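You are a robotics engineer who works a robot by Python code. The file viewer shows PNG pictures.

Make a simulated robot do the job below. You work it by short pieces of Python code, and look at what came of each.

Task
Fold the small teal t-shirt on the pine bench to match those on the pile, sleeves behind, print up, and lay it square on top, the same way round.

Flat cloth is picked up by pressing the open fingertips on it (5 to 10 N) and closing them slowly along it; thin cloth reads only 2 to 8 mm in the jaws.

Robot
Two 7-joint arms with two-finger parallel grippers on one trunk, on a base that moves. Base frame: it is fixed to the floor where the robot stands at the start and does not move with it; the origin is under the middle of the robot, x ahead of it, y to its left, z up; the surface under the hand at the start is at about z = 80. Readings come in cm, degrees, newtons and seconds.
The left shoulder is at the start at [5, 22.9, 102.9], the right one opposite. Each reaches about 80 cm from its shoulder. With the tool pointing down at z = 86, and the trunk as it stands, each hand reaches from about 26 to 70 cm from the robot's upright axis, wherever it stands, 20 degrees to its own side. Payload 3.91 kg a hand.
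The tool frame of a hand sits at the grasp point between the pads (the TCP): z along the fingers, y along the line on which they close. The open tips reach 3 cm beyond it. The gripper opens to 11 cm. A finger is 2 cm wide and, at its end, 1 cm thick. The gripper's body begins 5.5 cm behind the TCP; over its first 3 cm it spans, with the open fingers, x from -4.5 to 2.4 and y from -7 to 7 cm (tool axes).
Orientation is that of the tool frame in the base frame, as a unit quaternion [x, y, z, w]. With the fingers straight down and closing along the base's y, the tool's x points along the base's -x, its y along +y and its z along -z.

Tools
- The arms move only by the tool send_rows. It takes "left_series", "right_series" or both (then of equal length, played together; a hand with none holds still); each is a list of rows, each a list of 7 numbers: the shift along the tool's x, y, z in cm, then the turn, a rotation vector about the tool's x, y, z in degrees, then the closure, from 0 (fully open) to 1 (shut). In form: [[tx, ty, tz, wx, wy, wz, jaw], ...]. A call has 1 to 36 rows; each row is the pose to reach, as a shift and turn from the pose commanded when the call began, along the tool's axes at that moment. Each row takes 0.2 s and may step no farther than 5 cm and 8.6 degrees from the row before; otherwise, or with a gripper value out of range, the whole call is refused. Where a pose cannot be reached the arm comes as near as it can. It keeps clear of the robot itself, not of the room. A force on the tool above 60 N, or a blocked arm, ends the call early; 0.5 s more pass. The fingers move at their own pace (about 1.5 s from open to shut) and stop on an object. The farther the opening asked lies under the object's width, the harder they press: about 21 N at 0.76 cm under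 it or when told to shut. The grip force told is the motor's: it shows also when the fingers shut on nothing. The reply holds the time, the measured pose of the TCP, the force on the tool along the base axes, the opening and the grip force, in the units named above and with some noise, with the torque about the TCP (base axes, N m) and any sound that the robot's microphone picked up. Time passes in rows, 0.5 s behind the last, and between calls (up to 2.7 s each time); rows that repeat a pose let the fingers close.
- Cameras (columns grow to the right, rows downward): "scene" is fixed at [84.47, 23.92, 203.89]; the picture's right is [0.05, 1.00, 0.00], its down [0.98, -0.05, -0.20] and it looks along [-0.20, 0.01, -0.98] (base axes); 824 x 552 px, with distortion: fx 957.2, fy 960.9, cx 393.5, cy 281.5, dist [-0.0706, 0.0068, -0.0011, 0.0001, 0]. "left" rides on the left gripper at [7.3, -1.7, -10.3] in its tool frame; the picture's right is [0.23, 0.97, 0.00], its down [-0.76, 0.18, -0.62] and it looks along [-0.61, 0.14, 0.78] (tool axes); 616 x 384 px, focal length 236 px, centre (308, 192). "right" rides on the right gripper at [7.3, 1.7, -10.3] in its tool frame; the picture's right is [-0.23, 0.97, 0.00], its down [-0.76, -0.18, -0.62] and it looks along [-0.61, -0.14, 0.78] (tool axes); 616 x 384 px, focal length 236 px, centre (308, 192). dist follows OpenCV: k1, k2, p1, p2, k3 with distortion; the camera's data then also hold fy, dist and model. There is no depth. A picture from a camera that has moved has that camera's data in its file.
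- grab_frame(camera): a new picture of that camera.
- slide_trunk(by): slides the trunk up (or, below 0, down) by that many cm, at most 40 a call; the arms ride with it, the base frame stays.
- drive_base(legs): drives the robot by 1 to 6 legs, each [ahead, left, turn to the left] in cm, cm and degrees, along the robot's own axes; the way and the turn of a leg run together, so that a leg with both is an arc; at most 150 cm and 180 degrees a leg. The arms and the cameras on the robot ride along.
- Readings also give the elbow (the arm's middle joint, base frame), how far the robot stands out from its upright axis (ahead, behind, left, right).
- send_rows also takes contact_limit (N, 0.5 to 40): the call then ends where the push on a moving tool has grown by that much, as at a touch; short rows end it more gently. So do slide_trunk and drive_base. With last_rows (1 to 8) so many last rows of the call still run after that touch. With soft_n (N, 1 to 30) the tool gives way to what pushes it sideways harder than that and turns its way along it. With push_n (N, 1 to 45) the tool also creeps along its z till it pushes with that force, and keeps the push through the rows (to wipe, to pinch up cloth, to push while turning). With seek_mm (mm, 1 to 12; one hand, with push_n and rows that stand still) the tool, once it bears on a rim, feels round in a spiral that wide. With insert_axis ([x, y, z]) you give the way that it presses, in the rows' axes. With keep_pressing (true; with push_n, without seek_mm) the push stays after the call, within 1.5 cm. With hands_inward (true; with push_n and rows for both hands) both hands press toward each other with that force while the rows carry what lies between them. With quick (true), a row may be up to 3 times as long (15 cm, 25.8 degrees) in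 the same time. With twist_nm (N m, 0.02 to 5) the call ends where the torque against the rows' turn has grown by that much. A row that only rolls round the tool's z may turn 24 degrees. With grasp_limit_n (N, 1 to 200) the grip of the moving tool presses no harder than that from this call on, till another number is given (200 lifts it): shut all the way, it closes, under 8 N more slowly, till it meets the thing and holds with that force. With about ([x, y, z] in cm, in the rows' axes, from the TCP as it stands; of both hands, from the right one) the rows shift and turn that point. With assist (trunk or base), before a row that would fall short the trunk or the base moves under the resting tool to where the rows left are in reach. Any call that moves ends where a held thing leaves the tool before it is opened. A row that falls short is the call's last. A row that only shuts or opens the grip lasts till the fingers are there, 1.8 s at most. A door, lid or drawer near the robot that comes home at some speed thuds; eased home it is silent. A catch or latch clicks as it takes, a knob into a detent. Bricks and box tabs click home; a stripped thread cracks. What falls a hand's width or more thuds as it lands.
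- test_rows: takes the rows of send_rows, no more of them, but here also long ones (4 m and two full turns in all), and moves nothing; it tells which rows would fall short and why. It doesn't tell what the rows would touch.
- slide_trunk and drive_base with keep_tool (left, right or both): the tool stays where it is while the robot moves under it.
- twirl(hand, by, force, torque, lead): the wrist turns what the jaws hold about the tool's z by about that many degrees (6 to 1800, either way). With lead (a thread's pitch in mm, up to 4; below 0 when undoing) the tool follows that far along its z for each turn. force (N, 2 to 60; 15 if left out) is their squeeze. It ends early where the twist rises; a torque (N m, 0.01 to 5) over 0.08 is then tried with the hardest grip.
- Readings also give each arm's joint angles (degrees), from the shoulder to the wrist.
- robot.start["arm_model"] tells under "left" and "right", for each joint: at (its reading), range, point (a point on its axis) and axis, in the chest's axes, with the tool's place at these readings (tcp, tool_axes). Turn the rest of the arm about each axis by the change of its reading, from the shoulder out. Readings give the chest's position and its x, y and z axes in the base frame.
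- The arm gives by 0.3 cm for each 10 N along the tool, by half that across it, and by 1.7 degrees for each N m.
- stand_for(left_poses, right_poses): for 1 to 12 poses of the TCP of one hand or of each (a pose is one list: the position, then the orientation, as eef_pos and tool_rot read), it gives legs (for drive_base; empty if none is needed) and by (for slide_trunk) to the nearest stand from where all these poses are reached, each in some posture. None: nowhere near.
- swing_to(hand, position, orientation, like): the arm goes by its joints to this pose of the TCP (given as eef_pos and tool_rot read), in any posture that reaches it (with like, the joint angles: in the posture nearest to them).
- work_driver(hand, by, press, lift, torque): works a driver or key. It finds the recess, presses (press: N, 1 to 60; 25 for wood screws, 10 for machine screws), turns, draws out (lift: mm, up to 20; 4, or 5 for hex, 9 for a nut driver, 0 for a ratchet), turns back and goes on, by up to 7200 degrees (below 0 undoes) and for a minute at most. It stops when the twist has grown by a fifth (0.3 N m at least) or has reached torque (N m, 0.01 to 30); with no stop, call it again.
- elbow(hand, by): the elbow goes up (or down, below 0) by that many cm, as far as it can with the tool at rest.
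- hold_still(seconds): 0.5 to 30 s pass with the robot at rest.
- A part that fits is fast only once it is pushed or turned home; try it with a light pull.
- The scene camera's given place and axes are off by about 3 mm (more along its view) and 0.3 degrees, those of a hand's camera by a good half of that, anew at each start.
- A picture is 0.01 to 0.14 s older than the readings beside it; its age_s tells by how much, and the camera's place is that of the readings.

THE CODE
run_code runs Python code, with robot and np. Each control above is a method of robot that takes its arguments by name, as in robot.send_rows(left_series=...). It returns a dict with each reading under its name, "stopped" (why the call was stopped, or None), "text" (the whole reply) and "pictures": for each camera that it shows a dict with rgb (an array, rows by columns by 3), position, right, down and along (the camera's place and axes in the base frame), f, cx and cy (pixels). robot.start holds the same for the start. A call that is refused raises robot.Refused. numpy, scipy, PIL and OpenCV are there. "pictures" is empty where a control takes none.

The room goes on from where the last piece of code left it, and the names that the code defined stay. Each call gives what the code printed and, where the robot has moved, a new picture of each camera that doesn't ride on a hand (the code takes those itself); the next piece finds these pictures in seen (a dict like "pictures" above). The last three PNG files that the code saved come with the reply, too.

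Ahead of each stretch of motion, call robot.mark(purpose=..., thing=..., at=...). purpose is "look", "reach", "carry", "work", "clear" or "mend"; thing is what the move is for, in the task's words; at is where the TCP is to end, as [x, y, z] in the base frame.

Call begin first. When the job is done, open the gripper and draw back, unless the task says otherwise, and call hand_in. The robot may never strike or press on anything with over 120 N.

Request:
begin()

```text
The code runs in /workdir/runs/start0.
time_s: 0.0
left_eef_pos: [31.87, 33.4, 108.77]
left_tool_rot: [-0.002, 1.0, -0.001, -0.004]
left_ft_force: [0.0, 0.0, 0.0]
left_ft_torque: [0.0, 0.0, 0.0]
left_finger_gap: 11.0
left_grip_force: 0.0
left_joint angles: [-1.3, 122.4, 30.9, 110.2, -48.4, 102.1, -145.5]
left_elbow: [7.08, 48.51, 120.41]
right_eef_pos: [41.61, -1.91, 107.77]
right_tool_rot: [0.001, 1.0, 0.003, 0.0]
right_ft_force: [0.0, 0.0, 0.0]
right_ft_torque: [0.0, 0.0, 0.0]
right_finger_gap: 11.0
right_grip_force: 0.0
right_joint angles: [108.6, 12.5, -69.7, 82.7, -73.3, 115.2, -102.5]
right_elbow: [33.81, -27.8, 113.4]
trunk travel left (down, up): [-24.9, 25.4]
robot x, y, heading: [0.37, 0.24, 0.2]
stands out: [46.0, 30.0, 56.0, 34.0]
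chest position: [0.01, 0.01, 102.92]
chest axes: [[1.0, 0.0, 0.0], [0.0, 1.0, 0.0], [0.0, 0.0, 1.0]]
at 0 s; pictures: scene
```

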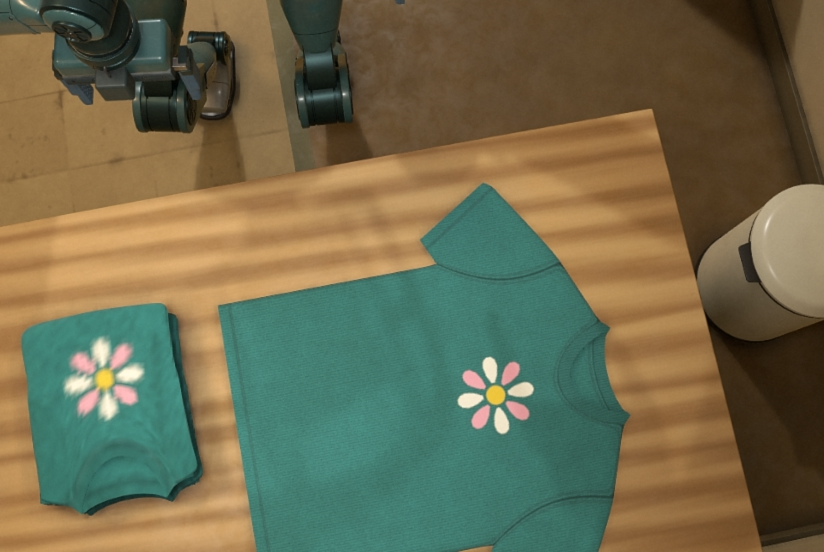

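```python
import cv2, json
from PIL import Image
print(robot.start.keys())
for k,v in robot.start.items():
    if k not in('pictures',): print(k, v)
P={}
for c in ['scene','left','right']:
    r=robot.grab_frame(camera=c)
    p=r['pictures'][c]; P[c]=p
    print(c,{k:v for k,v in p.items() if k!='rgb'})
    im=Image.fromarray(p['rgb']); im=im.resize((im.width*2,im.height*2),Image.LANCZOS); im.save(f'{c}0.png')
```

```text
dict_keys(['stopped', 'text', 'time_s', 'left_eef_pos', 'left_tool_rot', 'left_ft_force', 'left_ft_torque', 'left_finger_gap', 'left_grip_force', 'left_joint angles', 'left_elbow', 'right_eef_pos', 'right_tool_rot', 'right_ft_force', 'right_ft_torque', 'right_finger_gap', 'right_grip_force', 'right_joint angles', 'right_elbow', 'trunk travel left (down, up)', 'robot x, y, heading', 'stands out', 'chest position', 'chest axes', 'pictures', 'arm_model'])
stopped None
text time_s: 0.0
left_eef_pos: [31.87, 33.4, 108.77]
left_tool_rot: [-0.002, 1.0, -0.001, -0.004]
left_ft_force: [0.0, 0.0, 0.0]
left_ft_torque: [0.0, 0.0, 0.0]
left_finger_gap: 11.0
left_grip_force: 0.0
left_joint angles: [-1.3, 122.4, 30.9, 110.2, -48.4, 102.1, -145.5]
left_elbow: [7.08, 48.51, 120.41]
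right_eef_pos: [41.61, -1.91, 107.77]
right_tool_rot: [0.001, 1.0, 0.003, 0.0]
right_ft_force: [0.0, 0.0, 0.0]
right_ft_torque: [0.0, 0.0, 0.0]
right_finger_gap: 11.0
right_grip_force: 0.0
right_joint angles: [108.6, 12.5, -69.7, 82.7, -73.3, 115.2, -102.5]
right_elbow: [33.81, -27.8, 113.4]
trunk travel left (down, up): [-24.9, 25.4]
robot x, y, heading: [0.37, 0.24, 0.2]
stands out: [46.0, 30.0, 56.0, 34.0]
chest position: [0.01, 0.01, 102.92]
chest axes: [[1.0, 0.0, 0.0], [0.0, 1.0, 0.0], [0.0, 0.0, 1.0]]
time_s 0.0
left_eef_pos [31.87, 33.4, 108.77]
left_tool_rot [-0.002, 1.0, -0.001, -0.004]
left_ft_force [0.0, 0.0, 0.0]
left_ft_torque [0.0, 0.0, 0.0]
left_finger_gap 11.0
left_grip_force 0.0
left_joint angles [-1.3, 122.4, 30.9, 110.2, -48.4, 102.1, -145.5]
left_elbow [7.08, 48.51, 120.41]
right_eef_pos [41.61, -1.91, 107.77]
right_tool_rot [0.001, 1.0, 0.003, 0.0]
right_ft_force [0.0, 0.0, 0.0]
right_ft_torque [0.0, 0.0, 0.0]
right_finger_gap 11.0
right_grip_force 0.0
right_joint angles [108.6, 12.5, -69.7, 82.7, -73.3, 115.2, -102.5]
right_elbow [33.81, -27.8, 113.4]
trunk travel left (down, up) [-24.9, 25.4]
robot x, y, heading [0.37, 0.24, 0.2]
stands out [46.0, 30.0, 56.0, 34.0]
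chest position [0.01, 0.01, 102.92]
chest axes [[1.0, 0.0, 0.0], [0.0, 1.0, 0.0], [0.0, 0.0, 1.0]]
arm_model {'left': {'at': [-1.27, 122.38, 30.94, 110.21, -48.45, 102.06, -145.52], 'range': [[-66.0, 170.0], [-23.0, 147.0], [-147.0, 147.0], [2.0, 144.0], [-164.0, 164.0], [-115.0, 115.0], [-172.0, 172.0]], 'point': [[5.0, 16.46, 0.0], [5.0, 22.9, 0.0], [5.11, 30.75, 4.98], [7.1, 48.53, 17.43], [15.49, 44.64, 20.69], [32.01, 33.42, 24.86], [31.98, 33.41, 19.36]], 'axis': [[0.0, -1.0, 0.0], [0.9998, 0.0, -0.0221], [-0.0118, -0.8445, -0.5355], [0.498, 0.4594, -0.7355], [-0.8097, 0.5501, -0.2046], [0.5628, 0.8266, -0.0046], [0.0063, 0.0013, 1.0]], 'slides': [False, False, False, False, False, False, False], 'tcp': [31.89, 33.4, 5.86], 'tool_axes': [[-1.0, -0.0041, 0.0063], [-0.0041, 1.0, -0.0012], [-0.0063, -0.0013, -1.0]]}, 'right': {'at': [108.61, 12.48, -69.73, 82.68, -73.27, 115.15, -102.55], 'range': [[-66.0, 170.0], [-23.0, 147.0], [-147.0, 147.0], [2.0, 144.0], [-164.0, 164.0], [-115.0, 115.0], [-172.0, 172.0]], 'point': [[5.0, -16.46, 0.0], [5.0, -22.9, 0.0], [13.61, -24.91, 2.9], [33.85, -27.77, 10.44], [37.57, -19.97, 15.08], [41.63, -2.0, 23.85], [41.63, -1.97, 18.35]], 'axis': [[0.0, -1.0, 0.0], [0.3191, 0.0, -0.9477], [0.9253, -0.2161, 0.3115], [-0.3703, -0.3383, 0.8652], [0.1988, 0.8809, 0.4295], [-0.9756, 0.2196, 0.0011], [0.0, 0.005, -1.0]], 'slides': [False, False, False, False, False, False, False], 'tcp': [41.63, -1.9, 4.85], 'tool_axes': [[-1.0, 0.0024, 0.0], [0.0024, 1.0, 0.005], [0.0, 0.005, -1.0]]}}
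scene {'position': array([ 84.47,  23.92, 203.89]), 'right': array([0.0496, 0.9988, 0.    ]), 'down': array([ 0.9789, -0.0486, -0.1983]), 'along': array([-0.1981,  0.0098, -0.9801]), 'f': 957.2, 'cx': 393.5, 'cy': 281.5, 'fy': 960.9, 'dist': array([-0.0706,  0.0068, -0.0011,  0.0001,  0.    ]), 'model': 'radial', 'age_s': 0.08}
left {'position': array([ 24.87,  31.61, 119.17]), 'right': array([-0.2313,  0.9729, -0.001 ]), 'down': array([0.7648, 0.1824, 0.6179]), 'along': array([ 0.6013,  0.1422, -0.7862]), 'f': 236.2, 'cx': 308.0, 'cy': 192.0, 'age_s': 0.086}
right {'position': array([ 34.47,  -0.23, 118.12]), 'right': array([0.2297, 0.9733, 0.0037]), 'down': array([ 0.7613, -0.182 ,  0.6224]), 'along': array([ 0.6064, -0.1401, -0.7827]), 'f': 236.2, 'cx': 308.0, 'cy': 192.0, 'age_s': 0.1}
at 0 s; pictures: scene0.png, left0.png, right0.png
```

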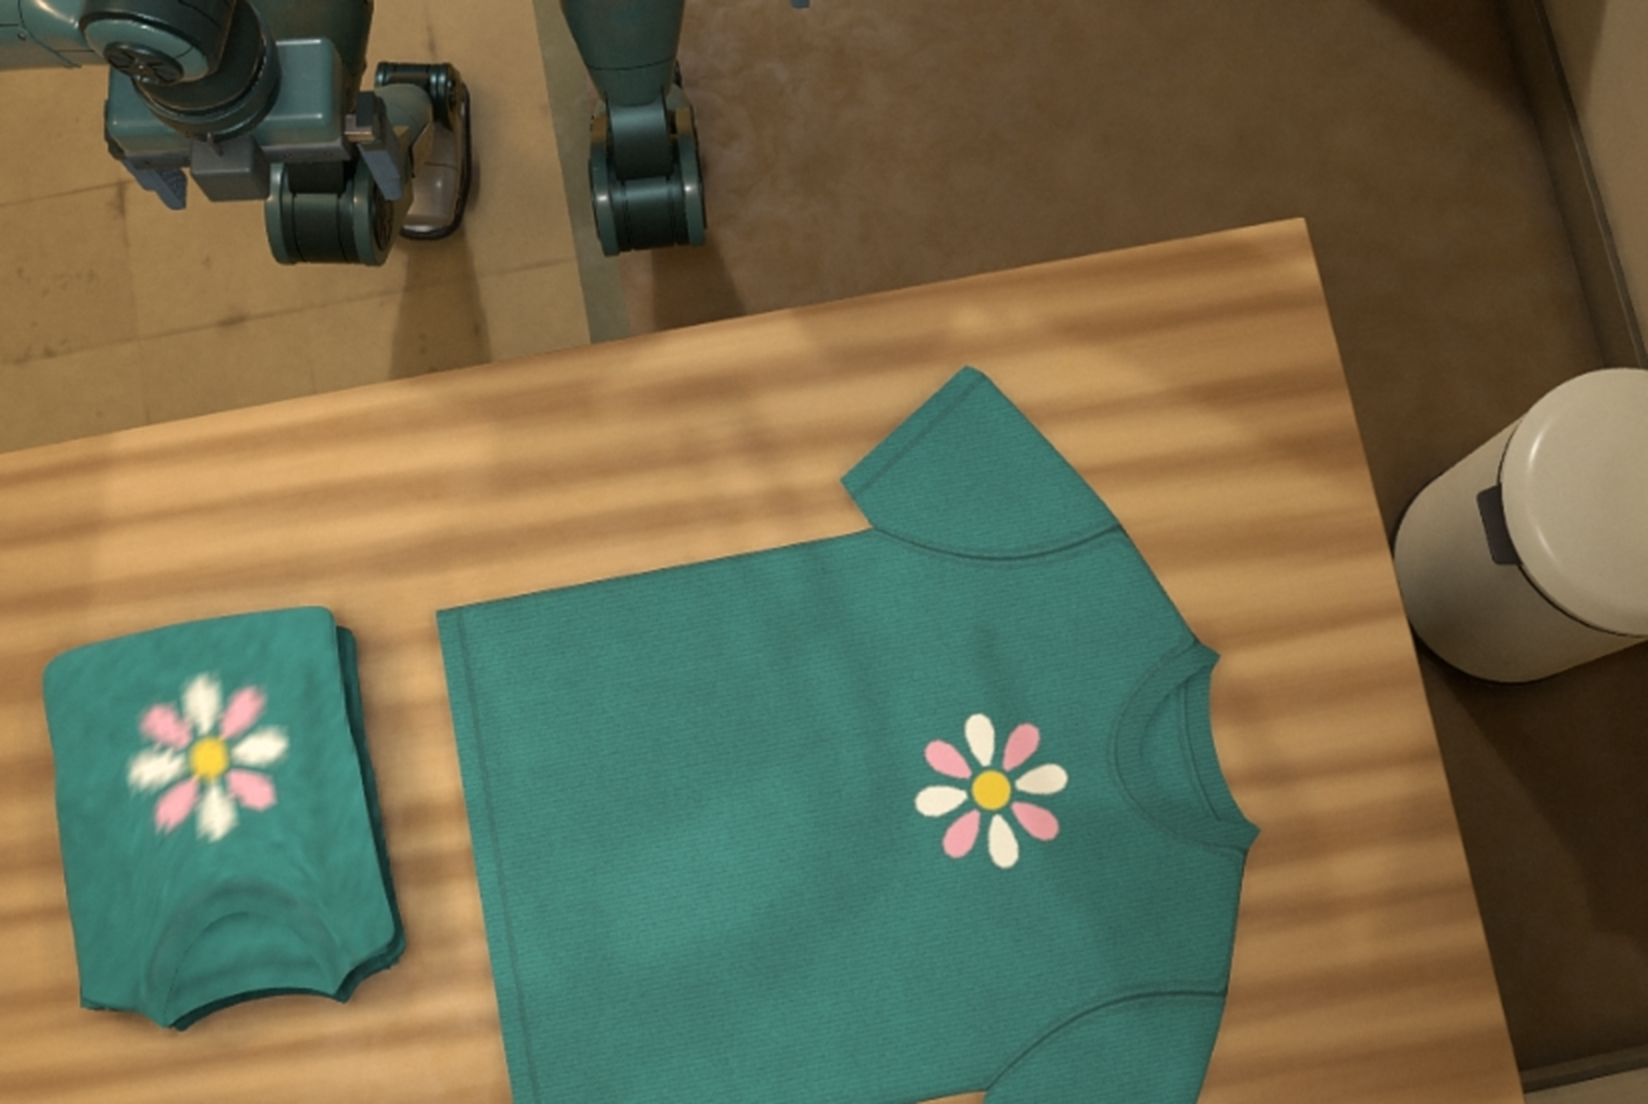

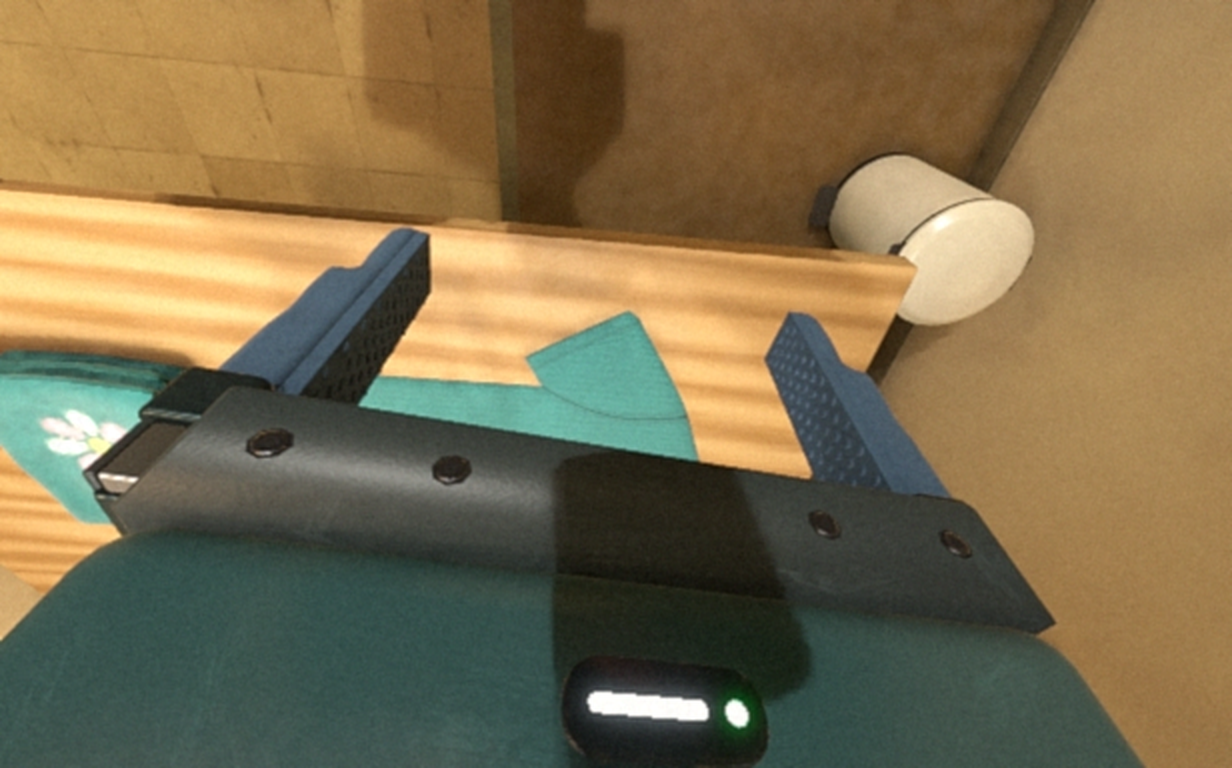

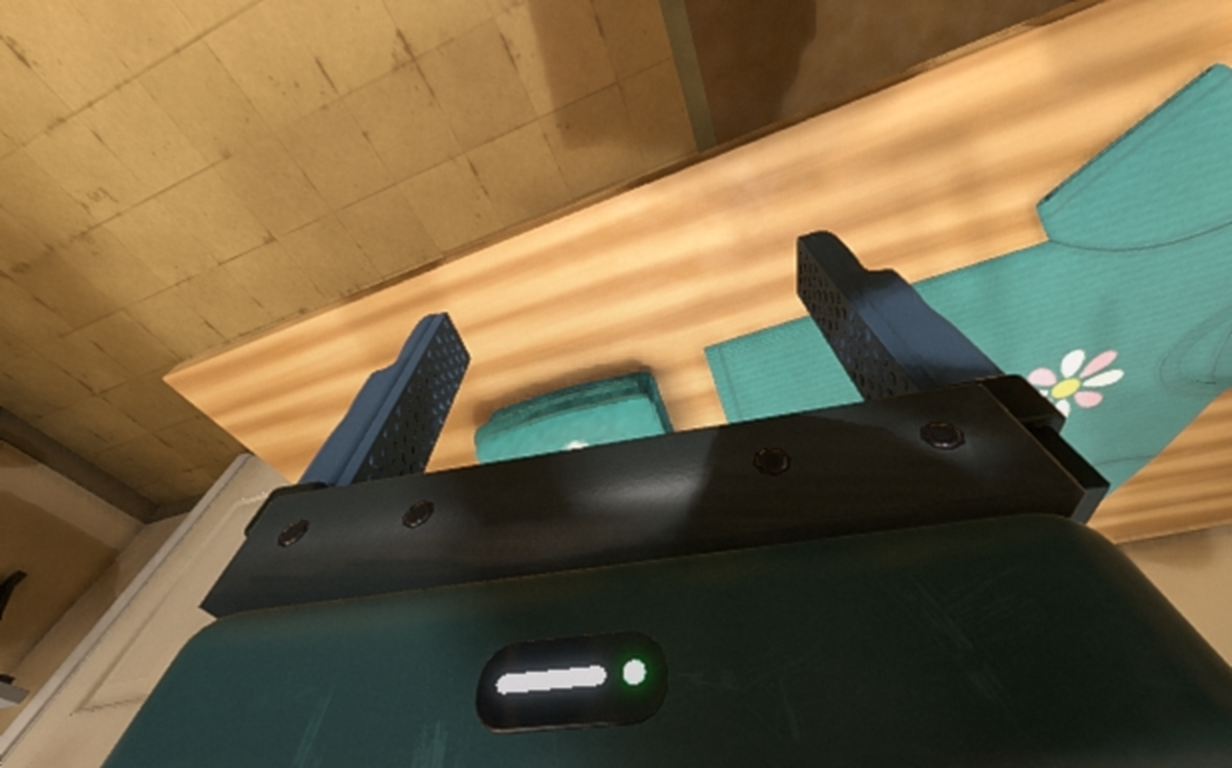

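```python
def ray(p,u,v):
    if 'dist' in p:
        K=np.array([[p['f'],0,p['cx']],[0,p.get('fy',p['f']),p['cy']],[0,0,1]])
        x,y=cv2.undistortPoints(np.array([[[u,v]]],float),K,np.array(p['dist']))[0,0]
    else: x,y=(u-p['cx'])/p['f'],(v-p['cy'])/p['f']
    d=np.array(p['along'])+x*np.array(p['right'])+y*np.array(p['down'])
    return np.array(p['position'],float),d/np.linalg.norm(d)
def onz(p,u,v,z):
    o,d=ray(p,u,v); return o+d*(z-o[2])/d[2]
def proj(p,X):
    X=np.asarray(X,float); D=X-np.array(p['position'])
    w=D@np.array(p['along']); x=D@np.array(p['right'])/w; y=D@np.array(p['down'])/w
    if 'dist' in p:
        k1,k2,p1,p2,k3=p['dist']; r2=x*x+y*y; s=1+k1*r2+k2*r2**2+k3*r2**3
        x,y=x*s+2*p1*x*y+p2*(r2+2*x*x), y*s+p1*(r2+2*y*y)+2*p2*x*y
    u=p['cx']+p['f']*x; v=p['cy']+p.get('fy',p['f'])*y
    u=np.where(w>0,u,-1e4)
    return np.stack([u,v],-1)
def tri(obs):
    A=np.zeros((3,3));b=np.zeros(3);rs=[]
    for p,u,v in obs:
        o,d=ray(p,u,v);M=np.eye(3)-np.outer(d,d);A+=M;b+=M@o;rs.append((o,M))
    X=np.linalg.solve(A,b);return X.round(2),[round(np.linalg.norm(M@(X-o)),2) for o,M in rs]
S,L,R_=P['scene'],P['left'],P['right']
h=lambda p,u,v:(p,u/2-.25,v/2-.25)
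print('sleeve top',tri([h(S,972,365),h(L,631,311),h(R_,1220,63)]))
print('sleeve low',tri([h(S,841,480),h(L,526,358),h(R_,1037,206)]))
print('hem',tri([h(S,437,611),h(R_,705,347)]))
print('flower',tri([h(S,991,790),h(R_,1066,387)]))
print('corner',tri([h(S,1304,217),h(L,917,266)]))
print('pile flower',tri([h(S,208,759),h(L,100,444)]))
print('pile corner',tri([h(S,328,607),h(R_,648,392)]))
def top(p,z,name,xr=(30,125),yr=(-40,85),s=10,grid=True):
    xs=np.arange(xr[0],xr[1],1/s);ys=np.arange(yr[0],yr[1],1/s)
    X,Y=np.meshgrid(xs,ys,indexing='ij');uv=proj(p,np.stack([X,Y,np.full_like(X,z)],-1)).astype(np.float32)
    im=cv2.remap(np.ascontiguousarray(p['rgb']),uv[...,0],uv[...,1],cv2.INTER_CUBIC)
    if grid:
        o=im.copy()
        for x in range(int(np.ceil(xr[0]/10))*10,int(xr[1]),10):
            r=int((x-xr[0])*s);cv2.line(o,(0,r),(o.shape[1],r),(255,255,255),1);cv2.putText(im,str(x),(2,r-2),0,.5,(255,255,0),1);cv2.putText(o,str(x),(2,r-2),0,.5,(255,255,0),1)
        for y in range(int(np.ceil(yr[0]/10))*10,int(yr[1]),10):
            c=int((y-yr[0])*s);cv2.line(o,(c,0),(c,o.shape[0]),(255,255,255),1);cv2.putText(im,str(y),(c+2,14),0,.5,(255,255,0),1);cv2.putText(o,str(y),(c+2,14),0,.5,(255,255,0),1)
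        im=cv2.addWeighted(im,.65,o,.35,0)
    Image.fromarray(im).save(name);return im
top(S,80,'top.png');top(L,80,'topL.png');top(R_,80,'topR.png')
```

```text
sleeve top (array([46.32, 38.23, 80.07]), [np.float64(0.14), np.float64(0.41), np.float64(0.33)])
sleeve low (array([53.84, 29.11, 80.2 ]), [np.float64(0.2), np.float64(0.3), np.float64(0.31)])
hem (array([61.44,  2.17, 80.15]), [np.float64(0.2), np.float64(0.2)])
flower (array([74.83, 37.69, 80.44]), [np.float64(0.23), np.float64(0.23)])
corner (array([36.26, 62.53, 78.36]), [np.float64(0.07), np.float64(0.07)])
pile flower (array([ 70.99, -11.85,  84.86]), [np.float64(0.11), np.float64(0.11)])
pile corner (array([61.77, -3.85, 84.94]), [np.float64(0.26), np.float64(0.26)])
at 0 s; pictures: top.png, topL.png, topR.png
```

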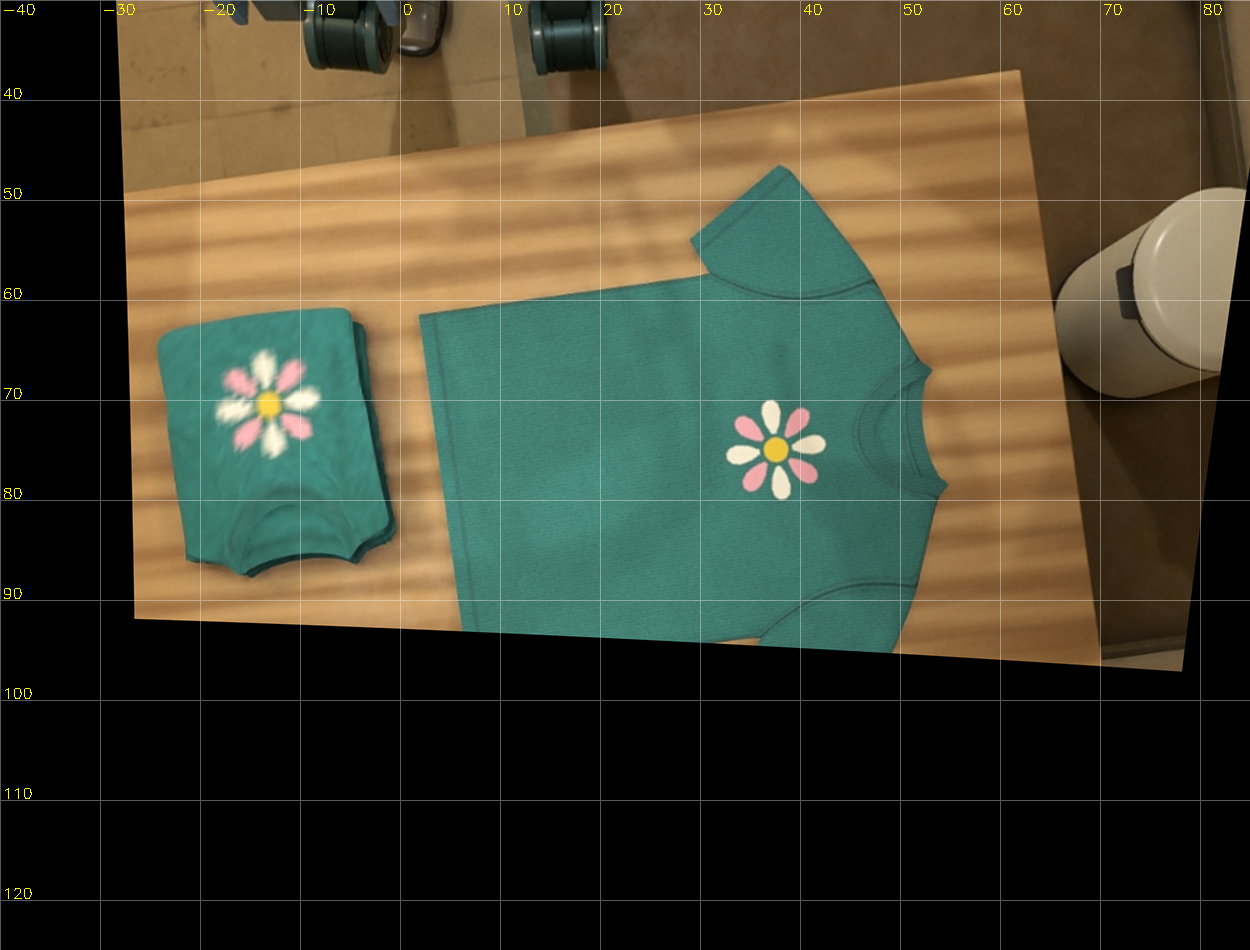

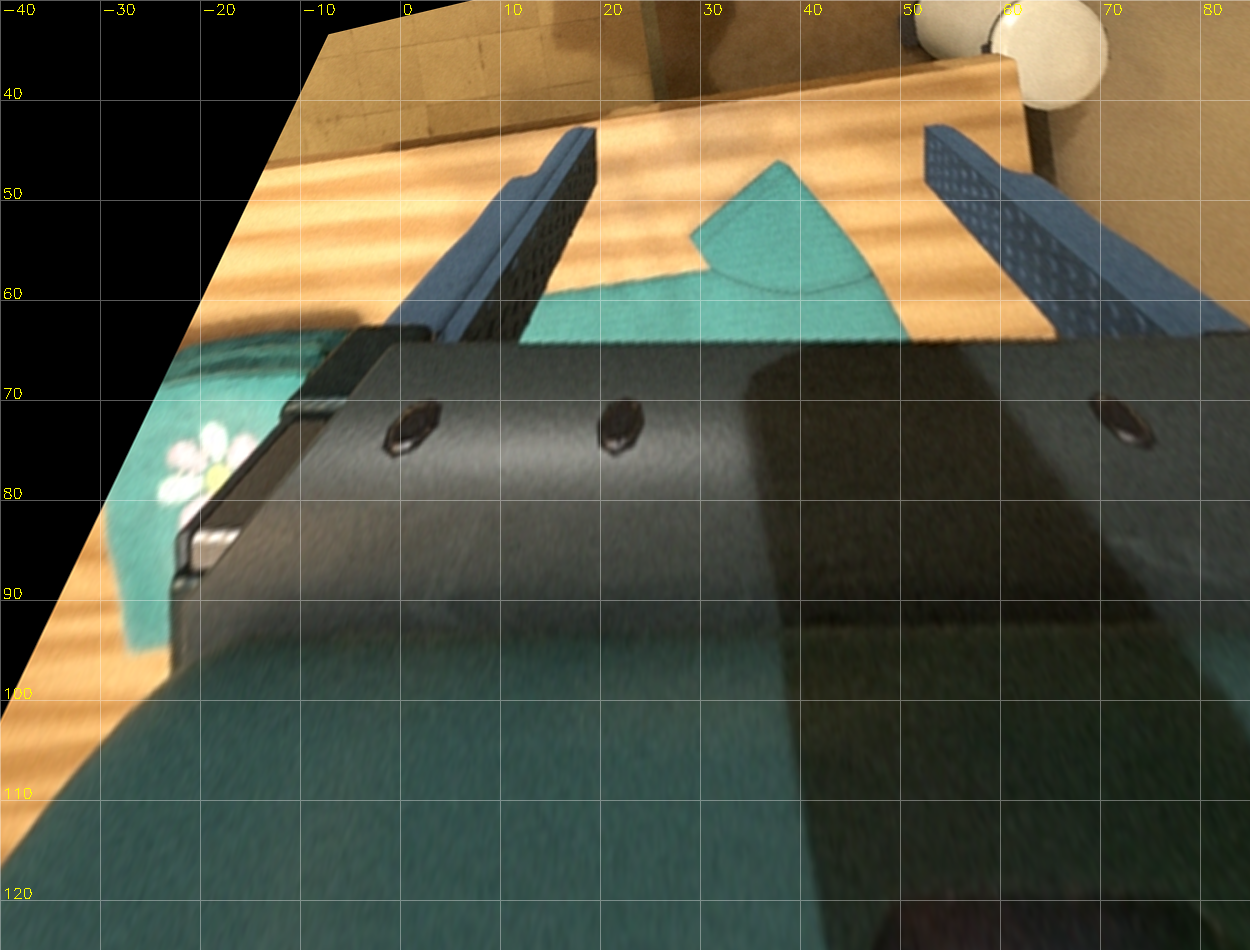

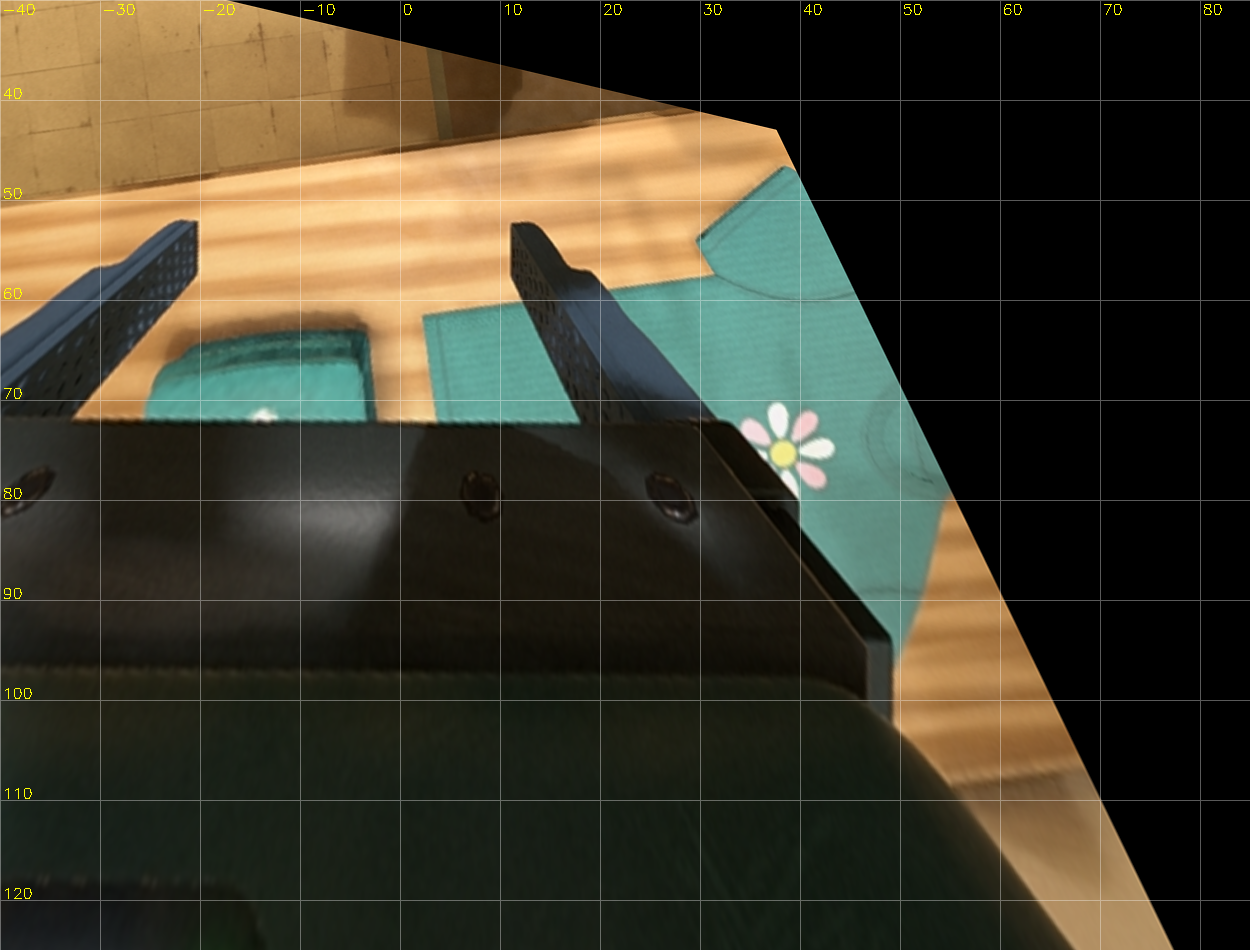

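```python
# average several frames for low noise
def avg(c,n=5):
    ps=[robot.grab_frame(camera=c)['pictures'][c] for _ in range(n)]
    p=dict(ps[-1]);p['rgb']=np.mean([q['rgb'].astype(float) for q in ps],0).round().astype(np.uint8);return p
S=avg('scene')
a=onz(S,0,226.5,80);b=onz(S,652,108.5,80);print(a,b)
TH=np.arctan2(a[0]-b[0],b[1]-a[1]);print(np.degrees(TH))
U=np.array([np.cos(TH),np.sin(TH),0]);V=np.array([-np.sin(TH),np.cos(TH),0]);Z=np.array([0,0,1.])
U0=a@U;print('edge',U0)
def W(u,v,z): return (np.asarray(u)[...,None]+U0)*U+np.asarray(v)[...,None]*V+np.asarray(z)[...,None]*Z
def B(X): X=np.asarray(X,float);return np.array([X@U-U0,X@V,X[...,2]]).T
def btop(p,z,name,ur=(-10,60),vr=(-40,60),s=14,grid=5,pts=()):
    us=np.arange(ur[0],ur[1],1/s);vs=np.arange(vr[0],vr[1],1/s)
    X,Y=np.meshgrid(us,vs,indexing='ij');uv=proj(p,W(X,Y,np.full_like(X,z))).astype(np.float32)
    im=cv2.remap(np.ascontiguousarray(p['rgb']),uv[...,0],uv[...,1],cv2.INTER_CUBIC)
    raw=im.copy()
    if grid:
        o=im.copy()
        for x in range(int(np.ceil(ur[0]/grid))*grid,int(ur[1]),grid):
            r=int(round((x-ur[0])*s));cv2.line(o,(0,r),(o.shape[1],r),(255,255,255),1)
            for q in(im,o):cv2.putText(q,str(x),(2,r-2),0,.5,(255,255,0),1)
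        for y in range(int(np.ceil(vr[0]/grid))*grid,int(vr[1]),grid):
            c=int(round((y-vr[0])*s));cv2.line(o,(c,0),(c,o.shape[0]),(255,255,255),1)
            for q in(im,o):cv2.putText(q,str(y),(c+2,14),0,.5,(255,255,0),1)
        im=cv2.addWeighted(im,.75,o,.25,0)
    for u,v in pts: cv2.circle(im,(int((v-vr[0])*s),int((u-ur[0])*s)),4,(255,0,0),-1)
    if name: Image.fromarray(im).save(name)
    return raw
def teal(im):
    im=im.astype(int);return ((im[...,1]-im[...,0])>12)
def outline(p,z,ur,vr,eps=.25,s=10):
    raw=btop(p,z,None,ur,vr,s,0);m=teal(raw).astype(np.uint8)
    cs,_=cv2.findContours(m,cv2.RETR_EXTERNAL,cv2.CHAIN_APPROX_NONE);c=max(cs,key=cv2.contourArea)
    q=cv2.approxPolyDP(c,eps*s,True)[:,0].astype(float)
    return np.c_[q[:,1]/s+ur[0],q[:,0]/s+vr[0]]
btop(S,80.1,'shirt.png',(-2,58),(-10,58),20)
btop(S,84.9,'pile.png',(8,48),(-38,-4),30)
print(outline(S,80.1,(0,58),(-8,58)).round(1).tolist())
print(outline(S,84.9,(8,48),(-38,-9)).round(1).tolist())
print('flower',B(onz(S,495.3,394.8,80.1)),B(onz(S,103.8,379.3,84.9)))
R5=avg('right');L5=avg('left')
im=Image.new('RGB',(1400,1100))
im.paste(Image.fromarray(R5['rgb'][160:250,220:360]).resize((840,540),Image.LANCZOS),(0,0))
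im.paste(Image.fromarray(L5['rgb'][160:270,0:120]).resize((600,550),Image.LANCZOS),(0,545))
im.save('pz.png')
```

```text
[ 49.2625498  -27.63486501  80.        ] [36.97250106 62.00322617 80.        ]
7.807000371243118
edge 45.05212094446482
[[6.5, 31.7], [6.3, 31.0], [12.4, 21.4], [15.6, 22.8], [16.1, 22.4], [16.3, -6.4], [48.0, -6.4], [52.6, 18.1], [52.5, 22.5], [52.8, 22.9], [53.5, 22.8], [55.9, 35.7], [50.1, 38.9], [42.0, 41.9], [40.2, 43.4], [38.2, 42.3], [35.7, 41.8], [31.6, 42.0], [29.8, 42.5], [28.5, 43.4], [27.3, 42.2], [16.1, 37.7]]
[[15.7, -30.3], [16.9, -31.1], [37.3, -31.0], [38.2, -27.8], [39.4, -26.3], [39.7, -25.3], [38.8, -22.4], [38.7, -18.4], [39.8, -14.8], [38.9, -14.0], [38.2, -11.6], [37.2, -10.8], [25.3, -11.4], [17.8, -11.2], [17.0, -12.1], [15.8, -12.5], [15.3, -13.9], [14.9, -21.0], [15.2, -28.6]]
flower [34.30937977 27.02006218 80.1       ] [ 23.75806305 -21.27887964  84.9       ]
at 0 s; pictures: shirt.png, pile.png, pz.png
```

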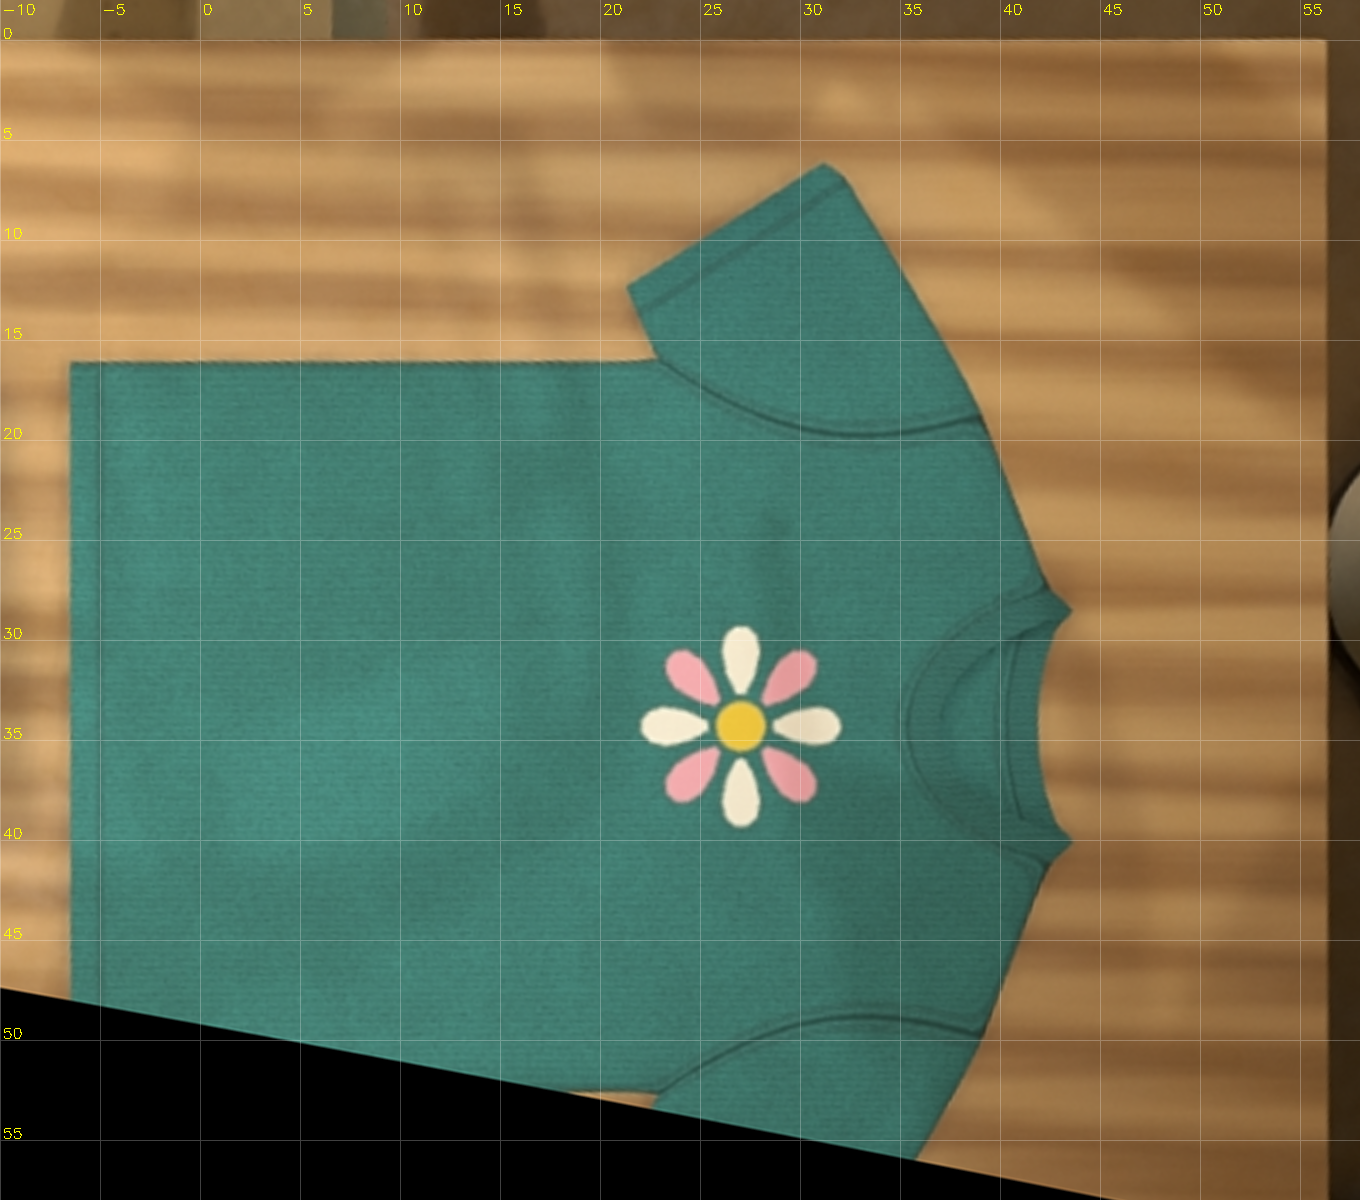

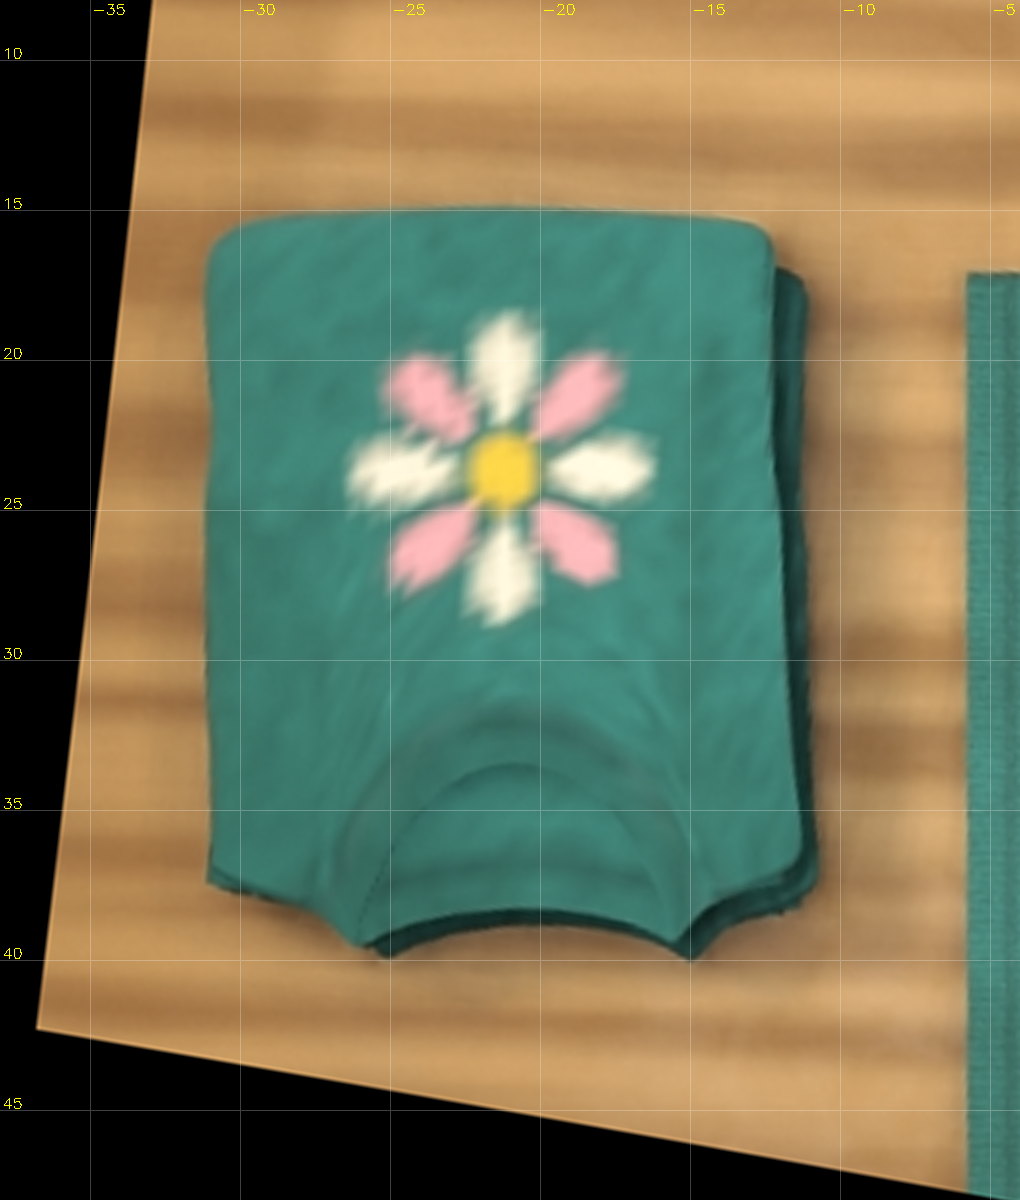

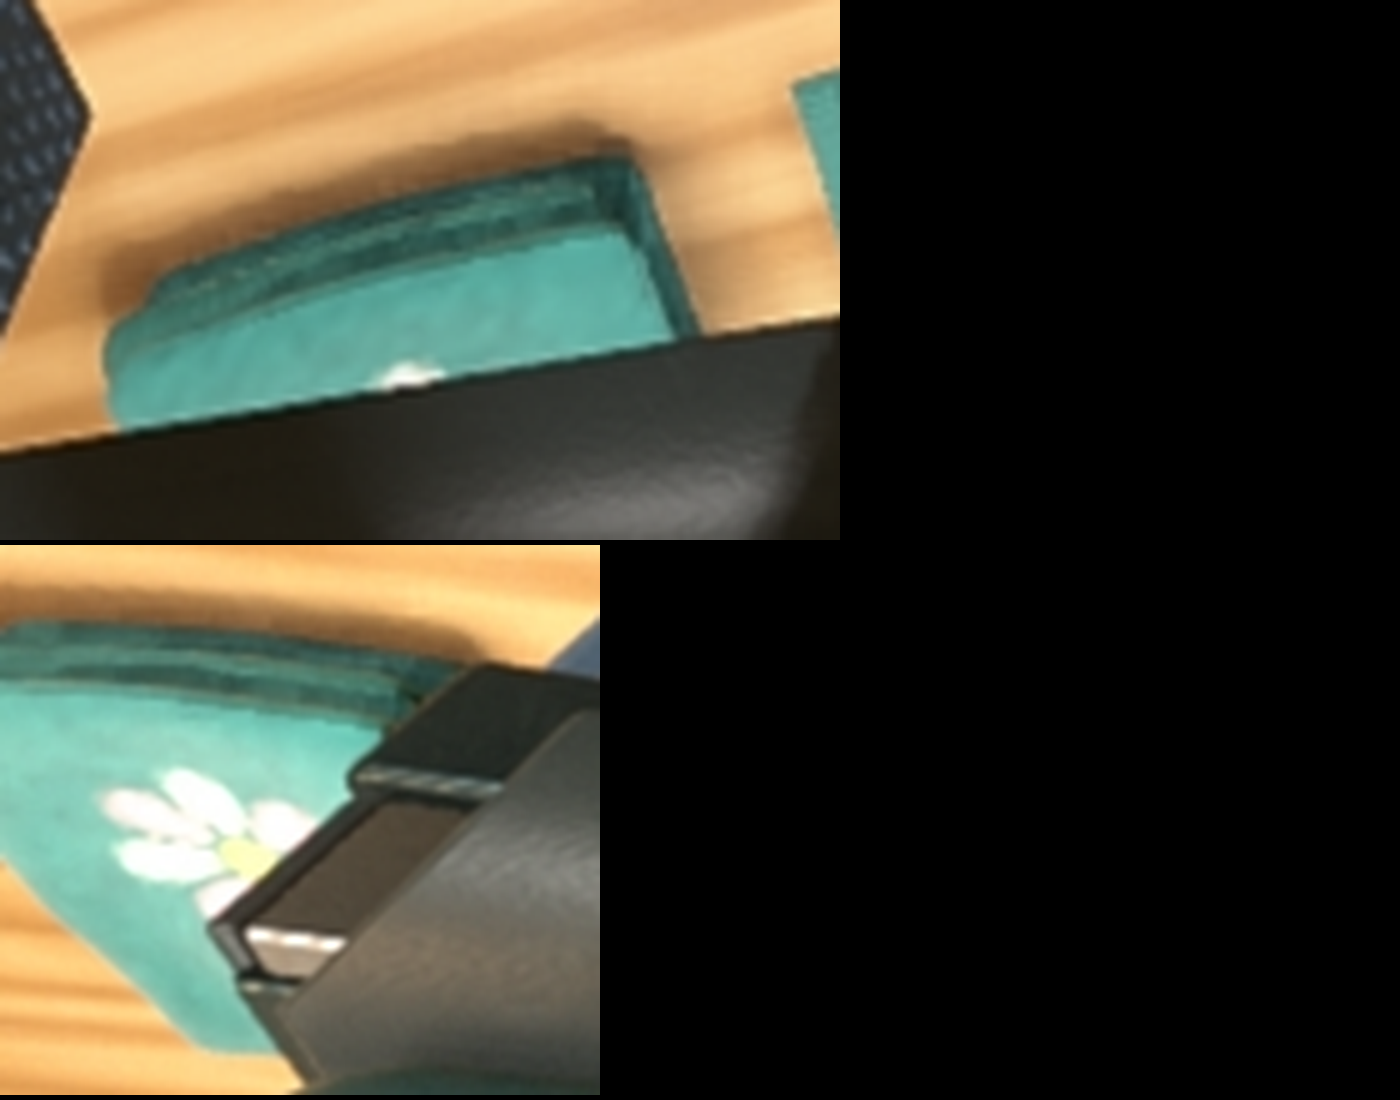

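```python
from scipy.spatial.transform import Rotation as Rot, Slerp
from scipy.interpolate import PchipInterpolator
st=dict(robot.start)
RB=np.stack([U,V,Z],1)   # bench -> base
def ori(head,tilt=0,lean=0):
    """tool down, tool x at heading `head` (deg, bench frame); tilt>0: fingers point to +u; lean>0: fingers point to +v"""
    h=np.radians(head);x=np.array([np.cos(h),np.sin(h),0]);z=np.array([0,0,-1.]);y=np.cross(z,x)
    M=np.stack([x,y,z],1)
    return Rot.from_matrix(RB@Rot.from_rotvec([0,-np.radians(tilt),0]).as_matrix()@Rot.from_rotvec([np.radians(lean),0,0]).as_matrix()@M)
def tip(u,v,h,R):  # pose from fingertip point, h above bench
    return (W(u,v,80+h)-3*R.apply([0,0,1]),R)
def cur(s): return (np.array(st[s+'_eef_pos'],float),Rot.from_quat(st[s+'_tool_rot']))
def tipof(s):
    p,R=cur(s);b=B(p+3*R.apply([0,0,1]));b[2]-=80;return b.round(2)
def rows(p0,poses,jaws):
    P0,R0=p0;out=[]
    if np.isscalar(jaws): jaws=[jaws]*len(poses)
    for (p,R),j in zip(poses,jaws):
        out.append([*map(float,R0.inv().apply(p-P0)),*map(float,(R0.inv()*R).as_rotvec(degrees=True)),float(j)])
    return out
def standxf(d,v0,hd=0):
    """map base-frame poses into the present robot's frame as if the robot stood at bench (-d,v0)"""
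    c=W(-d,v0,0);Rr=Rot.from_rotvec([0,0,TH+np.radians(hd)])
    c0=np.array(st['chest position'],float)*[1,1,0];R0=Rot.from_matrix(np.array(st['chest axes']).T)
    T=R0*Rr.inv()
    return lambda ps:[(T.apply(p-c)+c0,T*R) for p,R in ps]
def seq1(v,hd):
    o=lambda t:ori(hd,t)
    return [tip(24.5,v,8,o(0)),tip(24.5,v,0,o(0)),tip(29,v,10,o(0)),tip(35,v,19,o(10)),tip(25,v,10,o(20)),tip(14,v,1,o(30)),tip(11,v,5,o(25)),tip(22,v,8,o(0)),
            tip(31,v,0,o(0)),tip(21,v,10,o(0)),tip(12,v,19,o(0)),tip(20,v,10,o(-15)),tip(29,v,1,o(-30)),tip(32,v,5,o(-25))]
for d in(24,27):
    xf=standxf(d,16.7)
    r=robot.test_rows(left_series=rows(cur('left'),xf(seq1(38.3,-90)),.6),right_series=rows(cur('right'),xf(seq1(-5,90)),.6))
    print(d,r['text'])
```

```text
24 left hand would fall short: row 4, 6, 7, 9, 13, 14 (row 4: joint 1, 2 at its end (1 is at the shoulder); short by 2.5 cm and 2.0 degrees; another posture of the arm reaches the last pose; with assist the robot looks for a place from which the rows are in reach)
right hand would fall short: row 6, 7 (row 6: joint 4 at its end (1 is at the shoulder); short by 0.5 cm and 0.0 degrees; another posture of the arm reaches the last pose; with assist the robot looks for a place from which the rows are in reach)
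27 left hand would fall short: row 3, 4, 9, 10, 13, 14 (row 3: joint 1, 2 at its end (1 is at the shoulder); short by 2.5 cm and 0.0 degrees; no clear posture reaches the last pose from here; it does with the base 10.0 cm ahead and 0.0 to the left; it does with the tool turned by [0.0, -30.0, 0.0] degrees about the base axes; with assist the robot looks for a place from which the rows are in reach)
right hand would fall short: row 13, 14 (row 13: joint 6 at its end (1 is at the shoulder); short by 0.9 cm and 1.0 degrees; no clear posture reaches the last pose from here; it does with the base 10.0 cm ahead and 0.0 to the left; it does with the tool turned by [19.0, -21.0, -9.0] degrees about the base axes; with assist the robot looks for a place from which the rows are in reach)
at 0 s; pictures: scene
```

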